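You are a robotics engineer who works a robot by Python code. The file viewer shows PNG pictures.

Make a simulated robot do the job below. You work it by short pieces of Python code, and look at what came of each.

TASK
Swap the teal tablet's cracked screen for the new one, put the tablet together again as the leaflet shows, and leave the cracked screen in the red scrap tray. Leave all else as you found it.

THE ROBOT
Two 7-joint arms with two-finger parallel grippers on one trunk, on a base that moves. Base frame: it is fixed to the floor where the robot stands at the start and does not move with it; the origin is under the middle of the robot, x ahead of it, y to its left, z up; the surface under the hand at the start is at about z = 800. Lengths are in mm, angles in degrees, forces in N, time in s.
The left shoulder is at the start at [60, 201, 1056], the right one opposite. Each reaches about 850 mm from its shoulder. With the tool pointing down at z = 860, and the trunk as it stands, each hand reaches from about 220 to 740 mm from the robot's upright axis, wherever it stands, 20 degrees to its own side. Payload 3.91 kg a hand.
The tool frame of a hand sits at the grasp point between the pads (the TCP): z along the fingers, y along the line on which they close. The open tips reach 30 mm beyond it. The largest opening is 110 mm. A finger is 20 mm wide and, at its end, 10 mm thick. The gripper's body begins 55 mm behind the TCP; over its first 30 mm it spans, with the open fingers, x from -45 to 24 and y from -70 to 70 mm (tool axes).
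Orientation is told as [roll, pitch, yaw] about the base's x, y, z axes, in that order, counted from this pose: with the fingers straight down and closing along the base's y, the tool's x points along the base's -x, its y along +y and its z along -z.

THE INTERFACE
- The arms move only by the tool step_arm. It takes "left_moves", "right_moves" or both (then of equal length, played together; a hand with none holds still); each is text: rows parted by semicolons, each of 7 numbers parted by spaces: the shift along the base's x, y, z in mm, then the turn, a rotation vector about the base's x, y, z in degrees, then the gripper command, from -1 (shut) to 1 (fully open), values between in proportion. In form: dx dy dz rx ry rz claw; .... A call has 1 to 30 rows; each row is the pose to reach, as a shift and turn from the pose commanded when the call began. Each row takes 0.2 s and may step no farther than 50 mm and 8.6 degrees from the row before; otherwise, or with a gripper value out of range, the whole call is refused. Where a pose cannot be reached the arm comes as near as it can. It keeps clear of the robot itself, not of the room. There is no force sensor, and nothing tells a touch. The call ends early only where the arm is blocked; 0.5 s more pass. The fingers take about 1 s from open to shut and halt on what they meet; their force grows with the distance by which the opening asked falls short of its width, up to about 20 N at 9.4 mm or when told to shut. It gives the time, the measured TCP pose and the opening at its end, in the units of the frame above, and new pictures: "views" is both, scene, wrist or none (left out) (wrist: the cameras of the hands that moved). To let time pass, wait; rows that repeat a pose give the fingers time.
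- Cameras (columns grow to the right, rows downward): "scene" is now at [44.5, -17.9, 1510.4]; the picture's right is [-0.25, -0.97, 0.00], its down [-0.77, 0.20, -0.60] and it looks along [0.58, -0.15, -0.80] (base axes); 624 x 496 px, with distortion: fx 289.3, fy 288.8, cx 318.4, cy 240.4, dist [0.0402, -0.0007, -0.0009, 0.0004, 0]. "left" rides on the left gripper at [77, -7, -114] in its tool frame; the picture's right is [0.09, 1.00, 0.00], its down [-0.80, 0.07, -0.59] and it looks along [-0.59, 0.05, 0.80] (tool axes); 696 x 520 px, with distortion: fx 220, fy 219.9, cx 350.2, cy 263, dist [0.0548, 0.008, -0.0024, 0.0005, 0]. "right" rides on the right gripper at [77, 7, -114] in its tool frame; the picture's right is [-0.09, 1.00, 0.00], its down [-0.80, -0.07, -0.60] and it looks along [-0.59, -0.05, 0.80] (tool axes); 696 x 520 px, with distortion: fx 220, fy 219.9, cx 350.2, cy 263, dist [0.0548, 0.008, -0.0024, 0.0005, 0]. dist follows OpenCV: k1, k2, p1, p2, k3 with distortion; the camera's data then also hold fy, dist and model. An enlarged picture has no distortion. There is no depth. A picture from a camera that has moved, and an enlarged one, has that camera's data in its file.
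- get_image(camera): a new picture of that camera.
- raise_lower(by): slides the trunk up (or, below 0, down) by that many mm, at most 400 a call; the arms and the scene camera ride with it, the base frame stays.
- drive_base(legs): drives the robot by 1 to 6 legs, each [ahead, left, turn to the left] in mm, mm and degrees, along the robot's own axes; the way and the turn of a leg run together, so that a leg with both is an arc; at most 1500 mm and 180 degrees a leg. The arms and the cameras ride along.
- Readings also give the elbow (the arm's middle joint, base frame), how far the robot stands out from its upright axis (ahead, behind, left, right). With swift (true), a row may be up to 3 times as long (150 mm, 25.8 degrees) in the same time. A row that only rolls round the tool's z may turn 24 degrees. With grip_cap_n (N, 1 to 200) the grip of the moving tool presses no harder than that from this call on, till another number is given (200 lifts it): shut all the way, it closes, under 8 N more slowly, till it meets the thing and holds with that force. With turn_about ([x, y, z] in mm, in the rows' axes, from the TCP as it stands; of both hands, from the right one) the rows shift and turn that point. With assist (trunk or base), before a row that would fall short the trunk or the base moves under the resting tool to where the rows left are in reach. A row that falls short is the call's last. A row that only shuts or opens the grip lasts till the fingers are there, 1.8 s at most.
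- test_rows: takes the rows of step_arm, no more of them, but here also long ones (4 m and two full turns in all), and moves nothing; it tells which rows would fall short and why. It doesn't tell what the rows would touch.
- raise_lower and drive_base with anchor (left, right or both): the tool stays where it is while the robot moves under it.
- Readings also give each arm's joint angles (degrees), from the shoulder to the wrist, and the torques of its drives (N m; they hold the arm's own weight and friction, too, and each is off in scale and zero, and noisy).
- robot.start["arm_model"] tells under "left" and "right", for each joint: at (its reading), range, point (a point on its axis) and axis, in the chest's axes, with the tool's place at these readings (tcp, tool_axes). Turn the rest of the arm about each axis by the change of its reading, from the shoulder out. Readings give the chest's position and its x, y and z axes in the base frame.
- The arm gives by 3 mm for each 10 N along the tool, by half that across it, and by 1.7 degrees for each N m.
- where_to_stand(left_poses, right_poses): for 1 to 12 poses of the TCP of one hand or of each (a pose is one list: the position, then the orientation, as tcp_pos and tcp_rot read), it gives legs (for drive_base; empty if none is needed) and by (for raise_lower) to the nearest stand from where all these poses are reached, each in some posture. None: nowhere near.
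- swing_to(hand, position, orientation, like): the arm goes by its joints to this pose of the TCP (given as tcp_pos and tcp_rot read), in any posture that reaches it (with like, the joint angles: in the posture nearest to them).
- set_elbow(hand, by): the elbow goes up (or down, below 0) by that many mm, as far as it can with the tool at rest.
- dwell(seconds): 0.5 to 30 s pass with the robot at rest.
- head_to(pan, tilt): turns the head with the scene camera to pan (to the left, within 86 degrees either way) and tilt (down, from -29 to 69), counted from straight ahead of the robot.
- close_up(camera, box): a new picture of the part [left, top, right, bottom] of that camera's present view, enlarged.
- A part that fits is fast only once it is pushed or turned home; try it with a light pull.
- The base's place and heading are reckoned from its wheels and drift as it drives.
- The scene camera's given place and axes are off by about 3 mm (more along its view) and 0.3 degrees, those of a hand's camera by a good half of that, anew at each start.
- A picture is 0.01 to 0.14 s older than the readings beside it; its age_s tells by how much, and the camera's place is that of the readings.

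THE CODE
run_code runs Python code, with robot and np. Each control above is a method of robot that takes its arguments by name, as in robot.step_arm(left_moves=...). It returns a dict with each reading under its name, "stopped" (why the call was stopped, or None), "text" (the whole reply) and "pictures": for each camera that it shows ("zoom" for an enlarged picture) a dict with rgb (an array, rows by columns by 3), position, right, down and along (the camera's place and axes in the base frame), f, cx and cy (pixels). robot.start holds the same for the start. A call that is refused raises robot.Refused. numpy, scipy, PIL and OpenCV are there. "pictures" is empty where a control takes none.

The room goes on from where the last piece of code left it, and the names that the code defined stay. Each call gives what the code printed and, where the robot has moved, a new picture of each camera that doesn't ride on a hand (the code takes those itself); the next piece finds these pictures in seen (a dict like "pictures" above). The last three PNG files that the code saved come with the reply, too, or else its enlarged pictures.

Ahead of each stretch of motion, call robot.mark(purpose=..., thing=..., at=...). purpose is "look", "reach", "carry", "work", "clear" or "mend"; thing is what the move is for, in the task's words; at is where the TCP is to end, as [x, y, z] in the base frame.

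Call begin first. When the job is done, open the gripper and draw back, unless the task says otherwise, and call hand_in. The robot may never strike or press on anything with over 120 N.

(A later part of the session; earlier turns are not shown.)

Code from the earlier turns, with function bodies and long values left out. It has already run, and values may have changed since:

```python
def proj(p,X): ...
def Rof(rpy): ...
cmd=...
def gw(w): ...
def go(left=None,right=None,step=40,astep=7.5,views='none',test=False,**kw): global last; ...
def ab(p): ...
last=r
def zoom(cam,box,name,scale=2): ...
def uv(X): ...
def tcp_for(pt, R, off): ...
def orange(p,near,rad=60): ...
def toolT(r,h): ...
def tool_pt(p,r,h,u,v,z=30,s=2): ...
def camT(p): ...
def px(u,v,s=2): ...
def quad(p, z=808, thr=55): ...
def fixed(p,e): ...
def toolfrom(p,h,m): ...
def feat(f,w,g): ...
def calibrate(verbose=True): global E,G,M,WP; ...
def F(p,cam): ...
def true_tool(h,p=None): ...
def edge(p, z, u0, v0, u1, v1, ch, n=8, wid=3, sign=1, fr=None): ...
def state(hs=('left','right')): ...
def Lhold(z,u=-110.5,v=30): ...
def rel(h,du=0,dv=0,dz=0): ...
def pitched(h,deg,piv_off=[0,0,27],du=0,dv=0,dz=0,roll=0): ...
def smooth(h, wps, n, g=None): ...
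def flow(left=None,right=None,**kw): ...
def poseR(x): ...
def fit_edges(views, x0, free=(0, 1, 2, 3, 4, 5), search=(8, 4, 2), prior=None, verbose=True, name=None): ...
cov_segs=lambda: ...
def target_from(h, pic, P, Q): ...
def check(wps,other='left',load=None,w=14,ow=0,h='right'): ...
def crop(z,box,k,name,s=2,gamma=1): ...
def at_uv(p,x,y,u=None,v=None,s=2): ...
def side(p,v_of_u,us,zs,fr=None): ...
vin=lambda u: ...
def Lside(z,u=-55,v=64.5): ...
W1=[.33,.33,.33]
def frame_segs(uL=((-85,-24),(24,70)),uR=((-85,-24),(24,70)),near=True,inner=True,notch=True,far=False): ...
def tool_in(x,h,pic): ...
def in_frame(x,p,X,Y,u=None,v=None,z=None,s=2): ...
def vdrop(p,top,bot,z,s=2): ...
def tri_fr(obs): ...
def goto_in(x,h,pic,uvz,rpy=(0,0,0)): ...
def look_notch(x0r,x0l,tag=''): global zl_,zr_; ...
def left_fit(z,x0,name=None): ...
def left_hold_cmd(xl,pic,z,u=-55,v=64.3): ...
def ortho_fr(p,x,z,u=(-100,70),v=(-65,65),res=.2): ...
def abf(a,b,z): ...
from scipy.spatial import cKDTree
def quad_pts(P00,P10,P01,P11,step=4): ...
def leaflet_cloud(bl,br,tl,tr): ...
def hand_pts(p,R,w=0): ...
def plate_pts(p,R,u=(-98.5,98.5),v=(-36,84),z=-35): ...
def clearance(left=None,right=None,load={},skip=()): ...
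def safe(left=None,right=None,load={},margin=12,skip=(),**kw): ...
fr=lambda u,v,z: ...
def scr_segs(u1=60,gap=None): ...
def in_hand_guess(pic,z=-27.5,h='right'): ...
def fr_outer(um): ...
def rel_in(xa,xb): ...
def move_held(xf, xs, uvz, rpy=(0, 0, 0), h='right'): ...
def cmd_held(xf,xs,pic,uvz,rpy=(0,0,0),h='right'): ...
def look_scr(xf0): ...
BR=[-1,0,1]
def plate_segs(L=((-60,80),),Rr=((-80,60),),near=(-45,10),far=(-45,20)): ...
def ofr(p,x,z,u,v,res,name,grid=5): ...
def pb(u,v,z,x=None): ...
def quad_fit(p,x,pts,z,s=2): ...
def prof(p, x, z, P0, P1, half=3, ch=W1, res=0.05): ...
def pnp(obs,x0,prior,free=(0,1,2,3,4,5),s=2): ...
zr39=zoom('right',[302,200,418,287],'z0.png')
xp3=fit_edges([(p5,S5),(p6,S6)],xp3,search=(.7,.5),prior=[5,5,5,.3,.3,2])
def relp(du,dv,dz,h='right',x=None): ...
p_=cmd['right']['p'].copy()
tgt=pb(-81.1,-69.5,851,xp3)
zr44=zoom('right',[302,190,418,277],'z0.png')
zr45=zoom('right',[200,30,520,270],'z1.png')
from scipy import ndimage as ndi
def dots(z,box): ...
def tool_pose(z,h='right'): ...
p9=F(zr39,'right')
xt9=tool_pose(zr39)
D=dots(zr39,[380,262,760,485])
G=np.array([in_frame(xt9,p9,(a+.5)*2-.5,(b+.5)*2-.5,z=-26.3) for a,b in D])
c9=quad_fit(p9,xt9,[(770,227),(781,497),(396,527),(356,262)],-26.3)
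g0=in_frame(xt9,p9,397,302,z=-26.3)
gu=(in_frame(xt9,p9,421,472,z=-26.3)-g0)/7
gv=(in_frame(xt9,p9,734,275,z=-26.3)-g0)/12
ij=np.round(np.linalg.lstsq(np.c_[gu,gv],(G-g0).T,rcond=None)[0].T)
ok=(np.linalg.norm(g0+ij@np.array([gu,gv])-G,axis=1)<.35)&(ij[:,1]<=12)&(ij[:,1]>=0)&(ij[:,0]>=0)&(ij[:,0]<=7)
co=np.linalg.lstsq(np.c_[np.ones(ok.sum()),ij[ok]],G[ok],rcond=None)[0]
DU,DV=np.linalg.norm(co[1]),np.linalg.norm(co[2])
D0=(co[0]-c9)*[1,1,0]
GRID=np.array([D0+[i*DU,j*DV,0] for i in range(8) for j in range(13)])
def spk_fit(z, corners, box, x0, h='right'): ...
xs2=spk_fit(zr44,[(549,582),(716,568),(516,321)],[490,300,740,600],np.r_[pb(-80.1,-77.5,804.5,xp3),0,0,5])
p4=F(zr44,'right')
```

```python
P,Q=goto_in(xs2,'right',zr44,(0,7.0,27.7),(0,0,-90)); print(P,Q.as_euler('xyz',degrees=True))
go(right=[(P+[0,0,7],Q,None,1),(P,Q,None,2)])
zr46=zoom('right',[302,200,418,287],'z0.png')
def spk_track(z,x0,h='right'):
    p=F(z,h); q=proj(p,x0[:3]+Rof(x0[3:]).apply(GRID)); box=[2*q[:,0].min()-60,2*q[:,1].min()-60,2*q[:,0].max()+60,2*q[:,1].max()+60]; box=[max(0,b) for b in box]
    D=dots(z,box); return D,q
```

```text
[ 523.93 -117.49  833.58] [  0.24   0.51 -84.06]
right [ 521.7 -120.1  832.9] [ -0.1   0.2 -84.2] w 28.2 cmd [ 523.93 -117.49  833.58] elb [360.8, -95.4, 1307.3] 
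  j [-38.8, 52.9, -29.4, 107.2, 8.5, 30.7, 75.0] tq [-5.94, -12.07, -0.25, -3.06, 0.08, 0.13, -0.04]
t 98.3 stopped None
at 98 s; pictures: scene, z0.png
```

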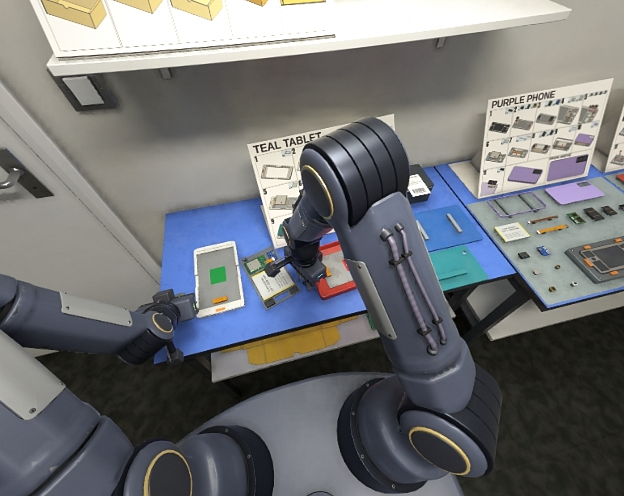

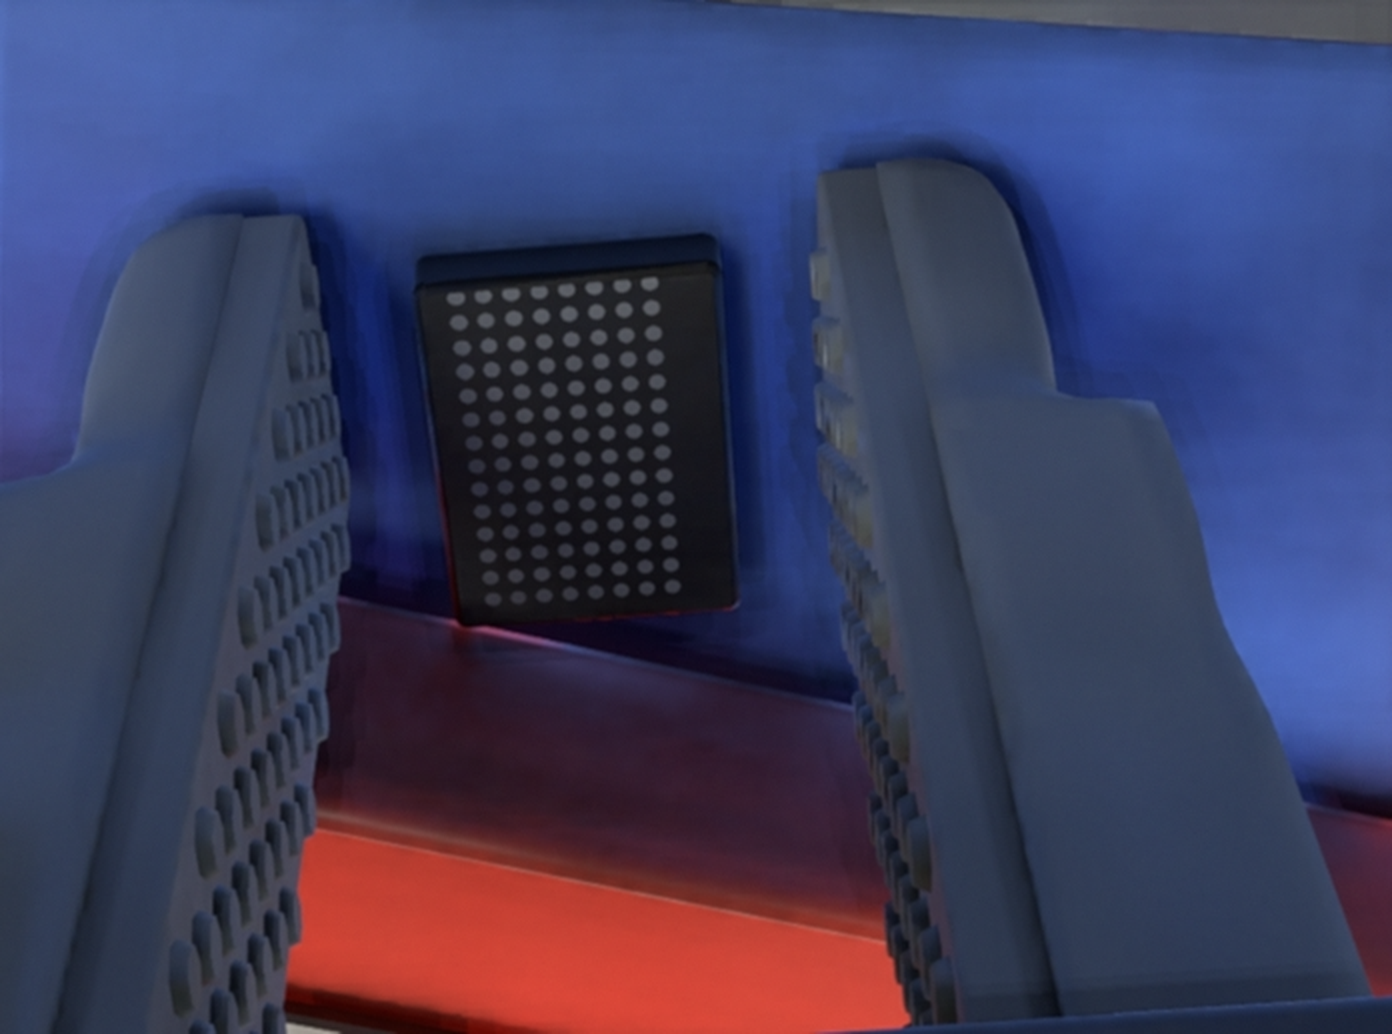

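```python
xs2b=spk_fit(zr46,[(493,599),(673,587),(458,323)],[440,300,700,615],xs2)
print('tool in speaker',tool_in(xs2b,'right',zr46))
p45=F(zr45,'right')
xp5=pnp([(p45,(-86.7,-48.6,0),(631,644)),(p45,(-67.85,-48.6,0),(750,649)),(p45,(-86.7,-23.7,0),(637,468)),(p45,(-67.85,-23.7,0),(767,474)),(p45,(-82.95,-18.77,0),(665,430)),(p45,(-69.55,-18.77,0),(759,434)),(p45,(-82.95,18.77,0),(681,67)),(p45,(-69.55,18.77,0),(793,73))],xp3,[5,5,5,.3,.3,3])
S7=[((-89.65,-50,0),(-89.65,22,0),[1,0,0],-1),((30,-52.55,0),(-87,-52.55,0),BR,1),((-85,-48.6,0),(-70,-48.6,0),W1,-1),((-86.7,-46,0),(-86.7,-26,0),W1,1),((-67.85,-46,0),(-67.85,-26,0),W1,-1),((-85,-23.7,0),(-70,-23.7,0),W1,1),((-82,-18.77,0),(-71,-18.77,0),[1,0,0],-1),((-69.55,-16,0),(-69.55,16,0),[1,0,0],-1),((-82,18.77,0),(-71,18.77,0),[1,0,0],1),((-82.95,-16,0),(-82.95,16,0),[1,0,0],1)]
xp5=fit_edges([(p45,S7)],xp5,search=(1.5,.7),prior=[5,5,5,.3,.3,2]); print('tool in plate',tool_in(xp5,'right',zr45))
print('speaker in plate',rel_in(xp5,xs2))
zs33=zoom('scene',[222,232,326,316],'z1.png')
```

```text
pnp [ 525.96 -124.22  805.94    0.09    0.      5.73] res mm [ 0.    0.04 -0.02 -0.03  0.01 -0.01]
speaker [ 525.96 -124.26  805.83    0.11    0.01    5.64] n 104
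tool in speaker (array([ 0.34,  6.42, 27.69]), array([  0.02,  -0.07, -89.85]))
pnp [606.62 -47.95 802.7   -0.17   0.08  -2.89] res mm [ 0.07 -0.08  0.   -0.01 -0.07 -0.05  0.09  0.05 -0.09 -0.03  0.07  0.11
 -0.12 -0.07  0.05  0.08]
fit [606.56 -48.   802.66  -0.17   0.06  -2.97] uv [ -34.7  -137.59  802.66] n 83 med mm 0.024272256670128875
tool in plate (array([-81.7 , -73.84,  47.35]), array([ -0.16,  -0.06, -82.39]))
speaker in plate (array([-78.12, -80.43,   2.2 ]), array([ 0.25, -0.08,  8.55]))
at 98 s; pictures: z1.png
```

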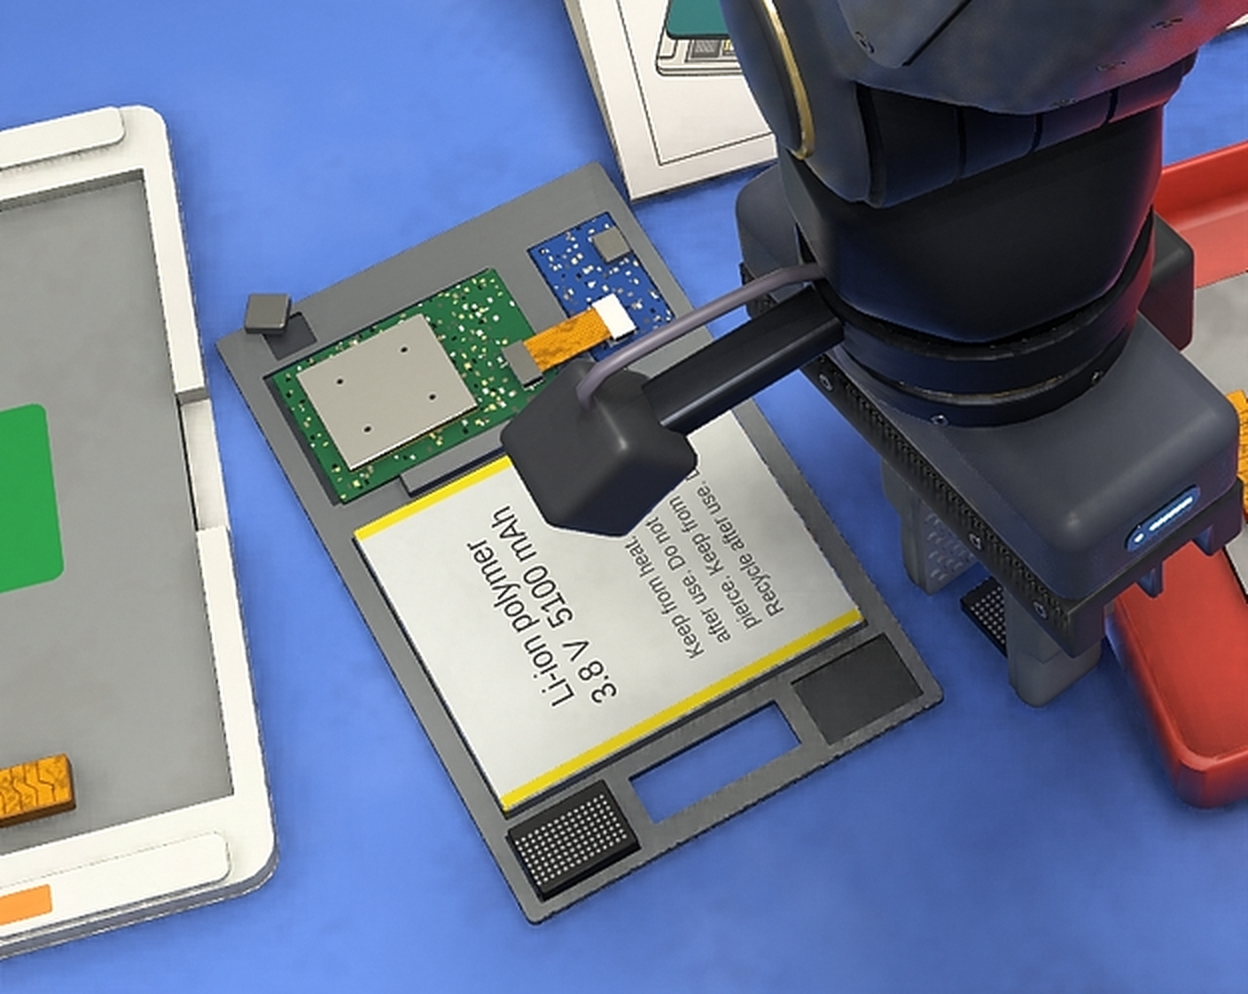

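```python
go(right=[(None,None,-1,1)],grip_cap_n=8)
assert last['right_width']>15
p_=cmd['right']['p'].copy()
# displacement in plate coordinates from where the tool stands now
sp,sr=rel_in(xp5,xs2); Rs=Rof([0,0,sr[2]]); now=sp+Rs.apply([0.34,6.42,0])
d=np.array([-77.28,-36.15+6.42,0])-now; d[2]=5.3
P=p_+Rof([0,0,xp5[5]]).apply(d); e=cmd['right']['R'].as_euler('xyz',degrees=True); e2=e+[0,0,-sr[2]-0.15]
print(d,P,e2)
robot.mark(purpose='mend',thing='speaker',at=[float(v) for v in P])
safe(right=[(p_+[0,3,8],list(e),-1,1.2),(P+[0,-8,3],list(e2),-1,2),(P,list(e2),-1,1.2)],margin=0,skip=('tray',))
zr47=zoom('right',[302,200,418,287],'z0.png'); zr48=zoom('right',[240,80,520,290],'z1.png')
```

```text
right [ 522.6 -119.   832.1] [  0.2  -0.1 -84.2] w 17.5 cmd [ 523.93 -117.49  833.58] elb [362.5, -94.4, 1306.6] 
  j [-39.3, 53.0, -29.7, 107.4, 8.4, 30.4, 75.3] tq [-5.84, -11.84, -0.68, -2.91, 0.03, 0.25, -0.08]
t 99.7 stopped None
[ 1.46 44.3   5.3 ] [527.68 -73.32 838.88] [  0.24   0.51 -92.76]
{}
right [525.8 -74.4 838.7] [  0.2  -0.1 -92.6] w 17.5 cmd [527.68 -73.32 838.88] elb [355.3, -56.9, 1307.4] 
  j [-46.6, 55.3, -30.9, 106.4, 13.2, 32.2, 86.3] tq [-5.36, -11.84, -1.01, -2.82, 0.09, 0.08, -0.09]
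t 101.1 stopped None
at 101 s; pictures: scene, z0.png, z1.png
```

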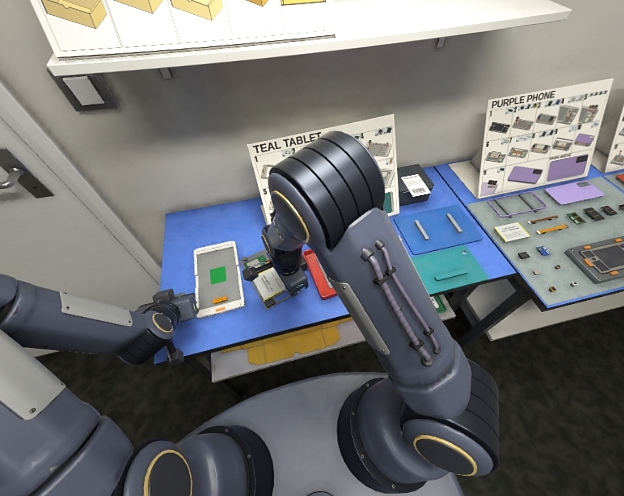

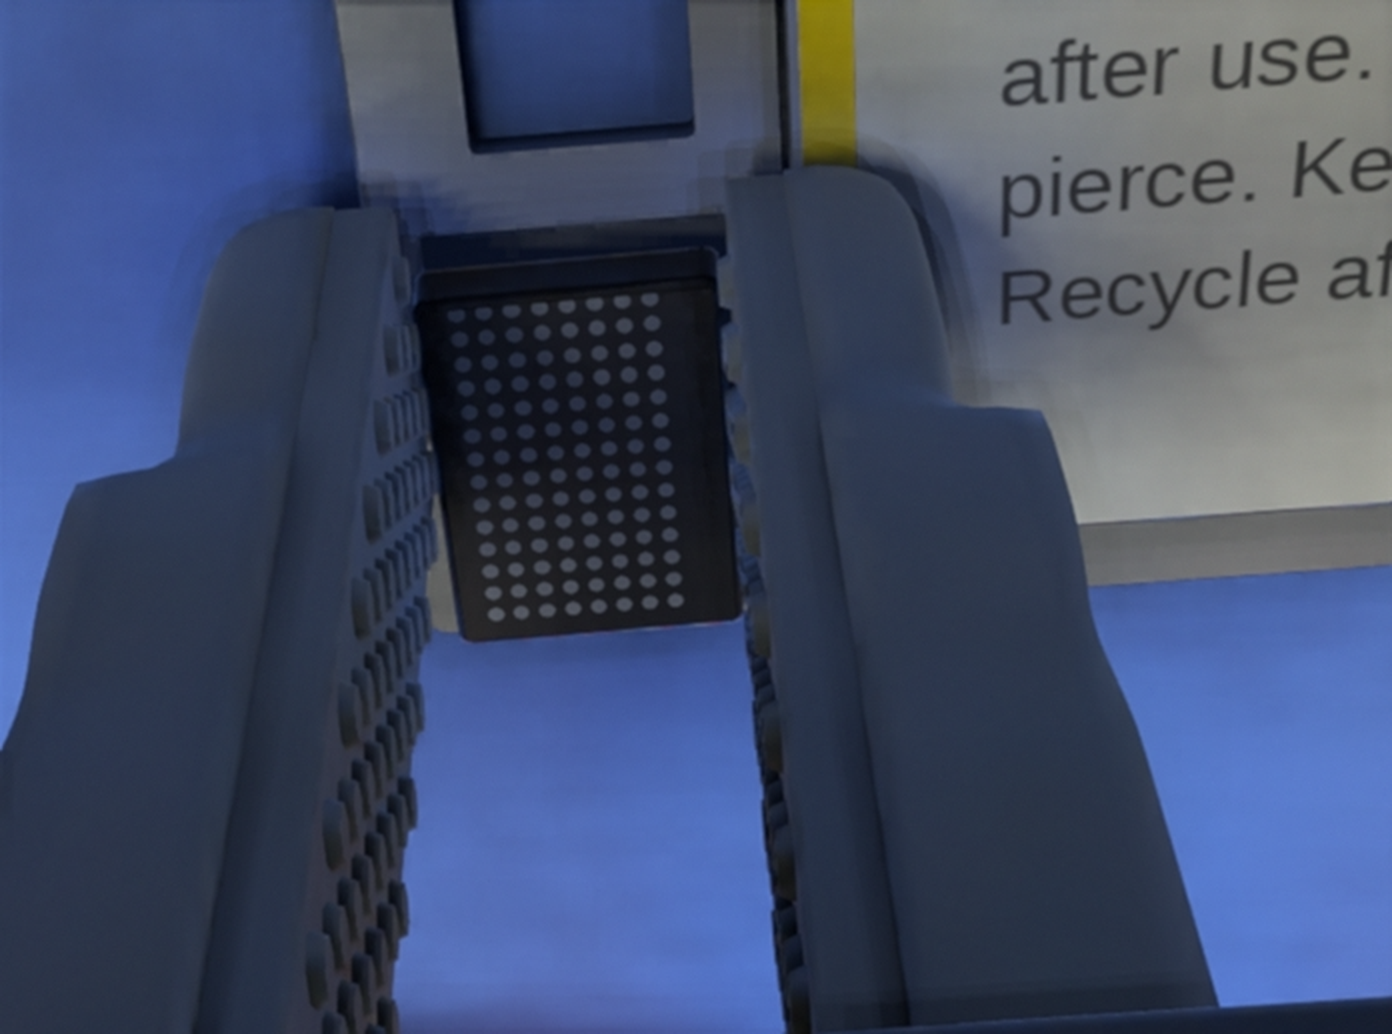

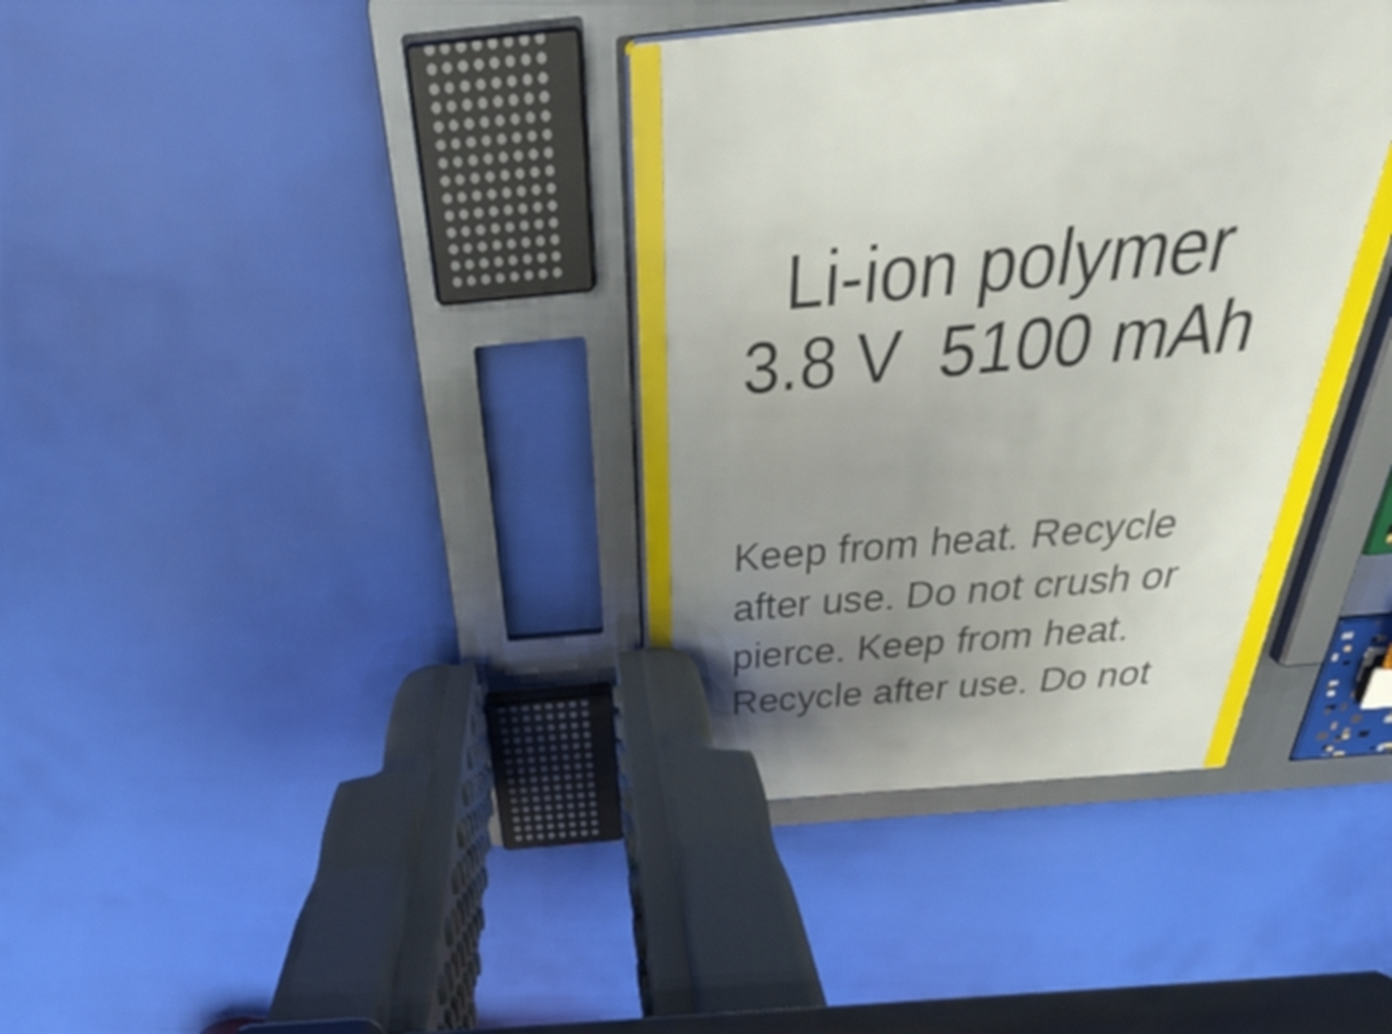

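```python
p7=F(zr47,'right');p8=F(zr48,'right')
xh=spk_fit(zr47,[(496,615),(676,601),(460,339)],[440,318,700,630],xs2b+[2,44,5,0,0,-8.6]); print('tool in speaker',tool_in(xh,'right',zr47))
x1=spk_fit(zr48,[(457,283),(557,273),(431,70)],[420,55,570,295],np.r_[pb(-77.3,36.15,805.5,xp5),0,0,-3])
S8=[((-89.65,-20,0),(-89.65,48,0),BR,1),((40,-52.55,0),(-45,-52.55,0),BR,1),((-82,18.77,0),(-71,18.77,0),[1,0,0],1),((-69.55,-16,0),(-69.55,16,0),[1,0,0],-1),((-82.95,-16,0),(-82.95,16,0),[1,0,0],1),((-82,-18.77,0),(-71,-18.77,0),[1,0,0],-1)]
S7_=[((-85,-23.7,0),(-70,-23.7,0),W1,1),((-82,-18.77,0),(-71,-18.77,0),[1,0,0],-1),((-89.65,-22,0),(-89.65,-10,0),[1,0,0],-1)]
xp6=fit_edges([(p8,S8),(p7,S7_)],xp5,search=(4,2,.7),prior=[5,5,5,.3,.3,2],name='b'); print('tool in plate',tool_in(xp6,'right',zr47))
print('held in plate',rel_in(xp6,xh),'\nseated in plate',rel_in(xp6,x1))
zb=rel_in(xp6,xh)[0][2]-3.7
print('pocket corners',in_frame(xp6,p7,420,237,z=0),in_frame(xp6,p7,724,213,z=0),'held bottom',in_frame(xp6,p7,570,258,z=zb))
```

```text
pnp [527.07 -78.8  813.11   0.11   0.01  -2.58] res mm [-0.   -0.01  0.    0.   -0.    0.01]
speaker [527.   -78.95 812.8    0.14   0.05  -2.45] n 104
tool in speaker (array([ 0.31,  7.19, 27.01]), array([  0.12,  -0.25, -90.3 ]))
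pnp [531.04  -7.08 808.05  -0.     0.    -2.79] res mm [-0.01 -0.02  0.01  0.01 -0.    0.01]
speaker [531.04  -7.02 807.81   0.04   0.02  -2.88] n 103
fit [606.57 -46.71 804.81   0.4    0.08  -2.88] uv [ -35.1  -136.36  804.81] n 65 med mm 0.02463079818713849
tool in plate (array([-77.61, -28.83,  35.11]), array([  0.14,  -0.5 , -89.87]))
held in plate (array([-77.86, -36.14,   8.13]), array([-0.26, -0.02,  0.44])) 
seated in plate (array([-77.43,  35.86,   2.65]), array([-0.36, -0.05,  0.  ]))
pocket corners [-86.4  -23.81   0.  ] [-68.05 -23.82   0.  ] held bottom [-77.33 -23.8    4.43]
at 101 s; pictures: b0.png, b1.png
```

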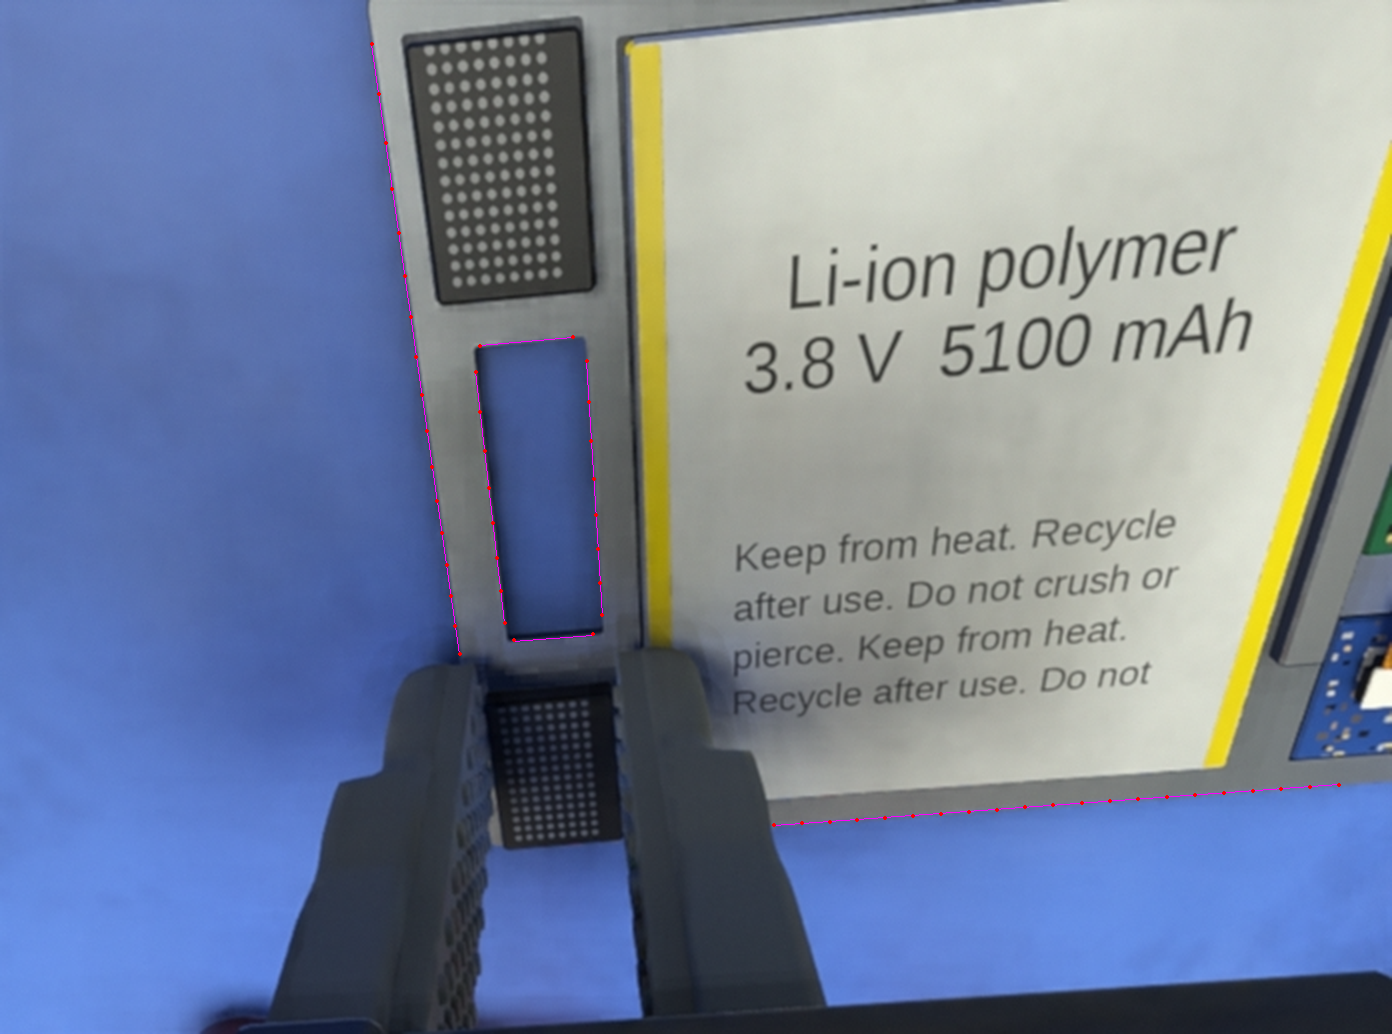

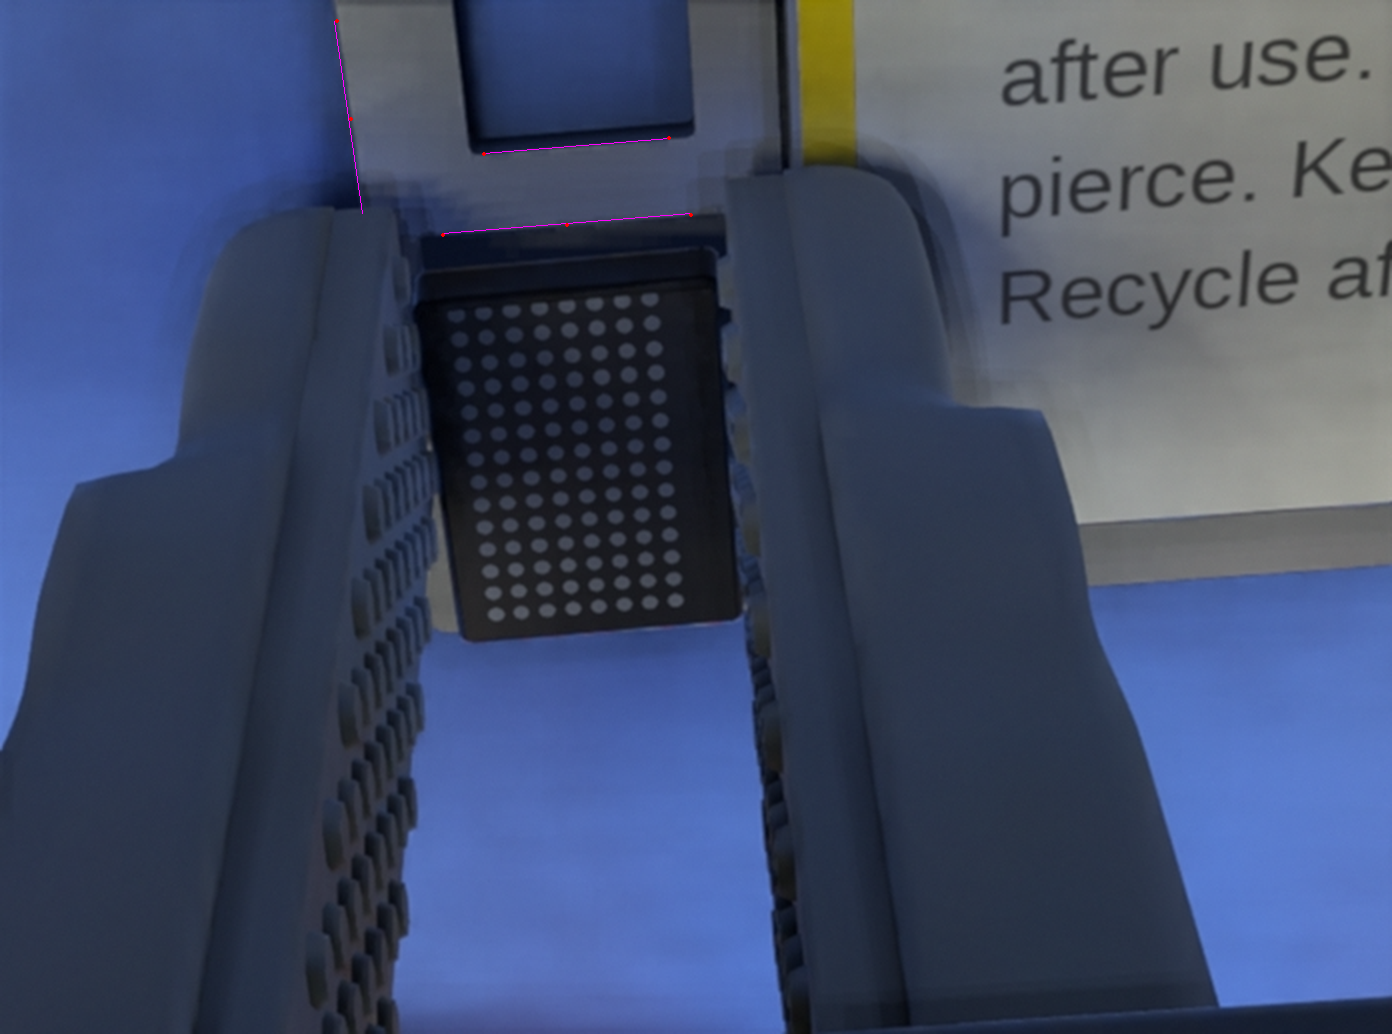

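```python
e=cmd['right']['R'].as_euler('xyz',degrees=True)
go(right=[(relp(0.35,-0.2,-1.7,x=xp6),e+[0,0,-0.35],None,2)])
def look_spk2(xp0,xh0):
    za=zoom('right',[302,200,418,287],'z0.png'); zb_=zoom('right',[240,80,520,290],'z1.png'); p7=F(za,'right');p8=F(zb_,'right')
    xp=fit_edges([(p8,S8),(p7,S7_)],xp0,search=(4,2,.7),prior=[5,5,5,.3,.3,2]); print('tool in plate',tool_in(xp,'right',za)); return za,zb_,xp
zr49,zr50,xp7=look_spk2(xp6,xh)
xh2=spk_fit(zr49,[(496,615),(676,601),(460,339)],[440,318,700,630],xh); print('held in plate',rel_in(xp7,xh2))
p7=F(zr49,'right'); print('held bottom',in_frame(xp7,p7,570,258,z=rel_in(xp7,xh2)[0][2]-3.7))
```

```text
right [526.2 -73.1 836.3] [  0.1   0.  -93.1] w 17.5 cmd [528.02 -73.54 837.18] elb [360.2, -54.9, 1307.0] 
  j [-46.5, 55.6, -30.9, 106.4, 13.4, 32.0, 86.6] tq [-5.44, -12.74, -0.9, -3.19, 0.11, 0.12, -0.02]
t 101.7 stopped None
fit [606.83 -48.71 804.12   0.44  -0.03  -2.94] uv [ -34.22 -138.18  804.12] n 65 med mm 0.02892852503374252
tool in plate (array([-78.07, -28.84,  33.09]), array([  0.05,  -0.49, -90.27]))
pnp [526.75 -80.61 810.33   0.14   0.05  -3.04] res mm [-0.   -0.    0.01  0.01 -0.   -0.  ]
speaker [526.67 -80.83 809.89   0.18   0.06  -2.9 ] n 104
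held in plate (array([-78.41, -36.15,   6.09]), array([-0.27,  0.09,  0.04]))
held bottom [-77.8  -23.81   2.39]
at 102 s; pictures: scene, z0.png, z1.png
```

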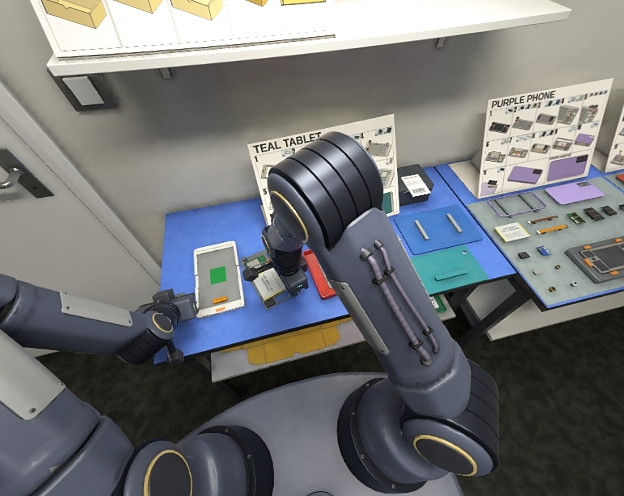

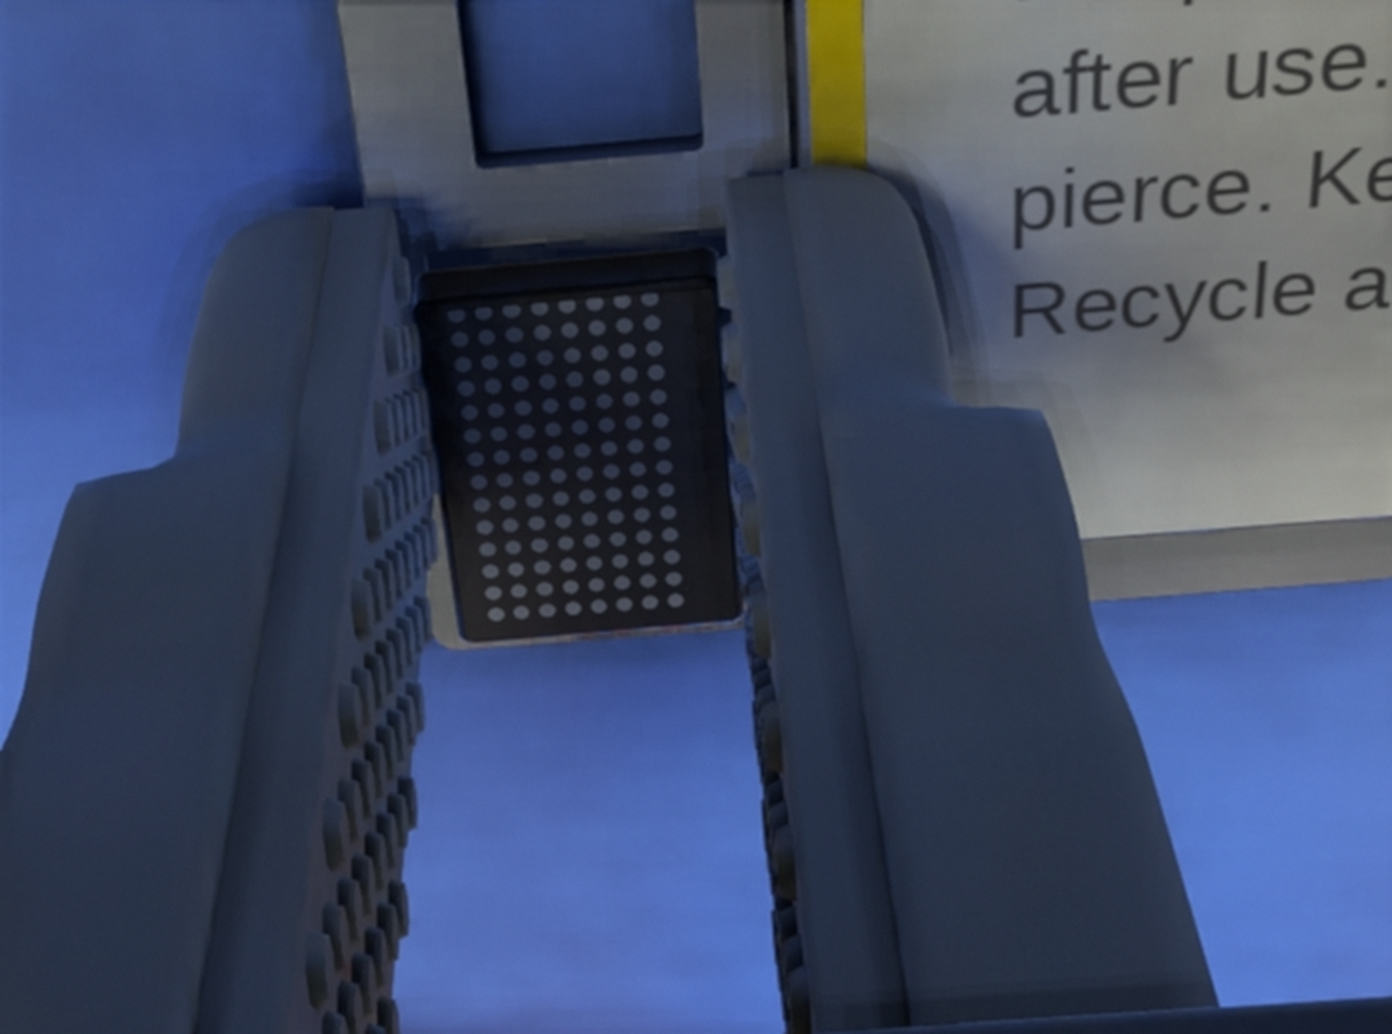

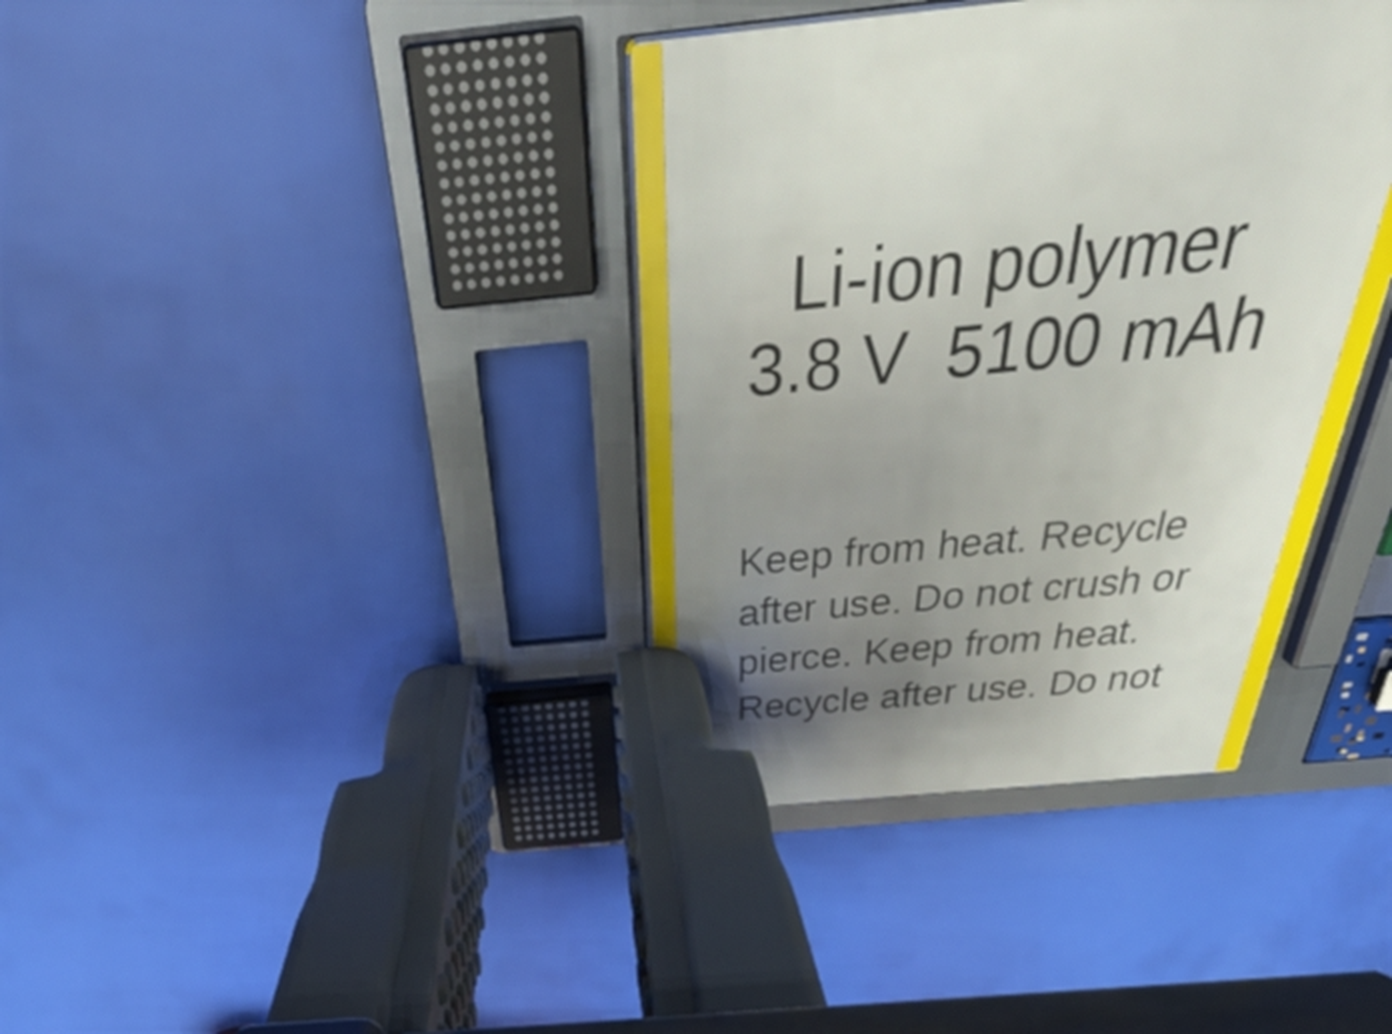

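```python
go(right=[(relp(0.8,-0.2,0.1,x=xp6),None,None,1)])
zr49,zr50,xp7=look_spk2(xp7,xh)
xh2=spk_fit(zr49,[(496,615),(676,601),(460,339)],[440,318,700,630],xh); print('held in plate',rel_in(xp7,xh2))
p7=F(zr49,'right'); print('held bottom',in_frame(xp7,p7,570,258,z=rel_in(xp7,xh2)[0][2]-3.7))
```

```text
right [526.8 -73.8 835.5] [  0.1   0.  -93.1] w 17.5 cmd [528.81 -73.78 837.28] elb [357.6, -55.3, 1308.0] 
  j [-46.4, 55.6, -31.0, 106.1, 13.4, 32.3, 86.6] tq [-6.07, -11.85, -1.26, -2.96, 0.03, 0.31, 0.04]
t 102.4 stopped None
fit [608.28 -47.93 803.57   0.49  -0.03  -2.85] uv [ -33.09 -136.98  803.57] n 65 med mm 0.027045827314635073
tool in plate (array([-76.9 , -29.27,  33.52]), array([  0.13,  -0.51, -90.3 ]))
pnp [529.43 -80.48 810.17   0.14   0.05  -2.98] res mm [-0.01  0.    0.01  0.   -0.   -0.  ]
speaker [529.35 -80.7  809.74   0.19   0.05  -2.86] n 104
held in plate (array([-77.2 , -36.59,   6.52]), array([-0.3 ,  0.07, -0.01]))
held bottom [-76.58 -24.25   2.82]
at 102 s; pictures: scene, z0.png, z1.png
```

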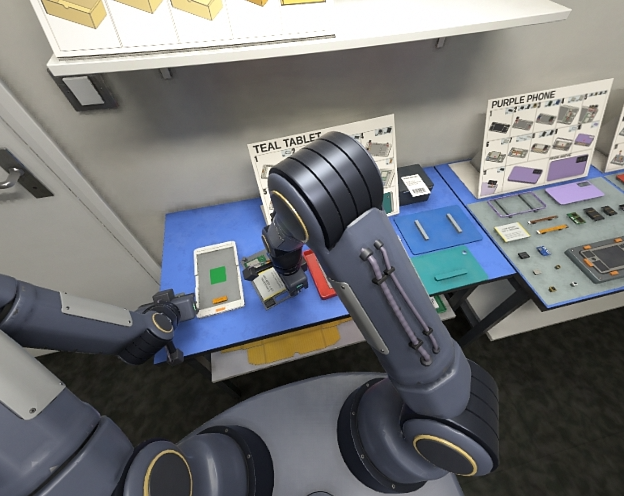

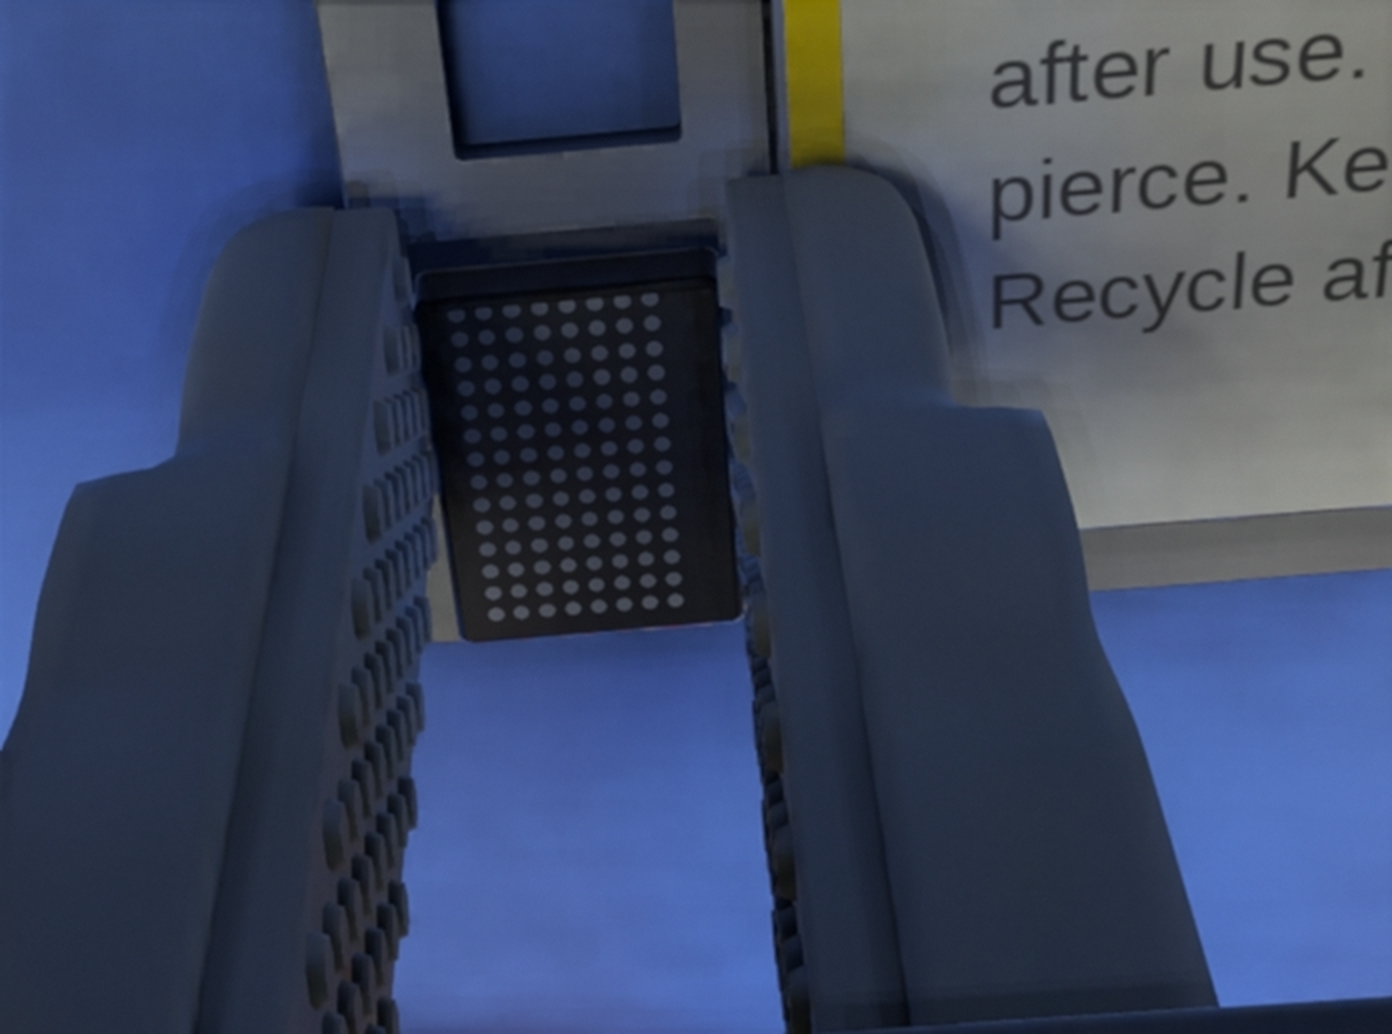

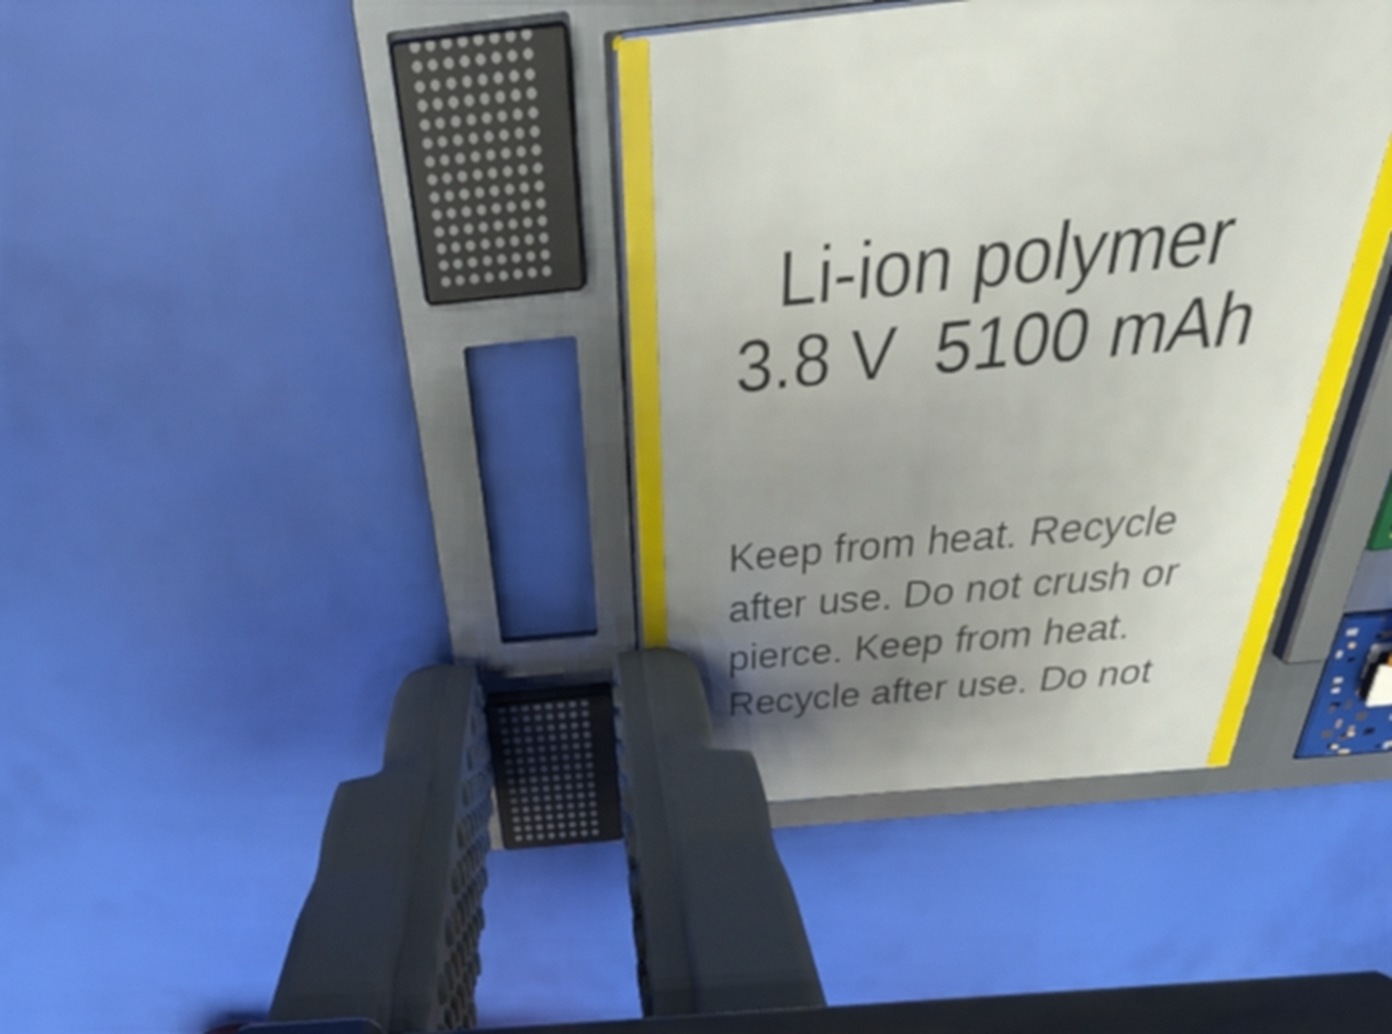

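```python
go(right=[(relp(-0.35,0.15,-0.2,x=xp6),None,None,1)])
zr49,zr50,xp7=look_spk2(xp7,xh)
xh2=spk_fit(zr49,[(496,615),(676,601),(460,339)],[440,318,700,630],xh); hp=rel_in(xp7,xh2); print('held in plate',hp)
tp=tool_in(xp7,'right',zr49)
if abs(tp[0][0]+77.28)<0.3 and abs(hp[0][1]+36.33)<0.3:
    go(right=[(None,None,gw(24),1)]); zr51=zoom('right',[302,200,418,287],'z2.png')
```

```text
right [527.  -73.5 836. ] [  0.1   0.  -93.1] w 17.5 cmd [528.47 -73.61 837.08] elb [359.9, -57.3, 1306.3] 
  j [-46.4, 55.6, -30.9, 106.2, 13.4, 32.1, 86.6] tq [-5.29, -12.1, -0.55, -2.74, -0.02, 0.1, -0.05]
t 102.7 stopped None
fit [606.82 -48.31 803.71   0.48   0.03  -2.78] uv [ -34.36 -137.8   803.71] n 64 med mm 0.029781419606757283
tool in plate (array([-76.66, -28.95,  33.27]), array([  0.01,  -0.54, -90.35]))
pnp [528.21 -80.65 810.14   0.14   0.05  -2.95] res mm [-0.   -0.01  0.01  0.01 -0.01 -0.  ]
speaker [528.12 -80.87 809.71   0.17   0.1   -2.82] n 104
held in plate (array([-77.02, -36.29,   6.27]), array([-0.31,  0.07, -0.04]))
at 103 s; pictures: scene, z0.png, z1.png
```

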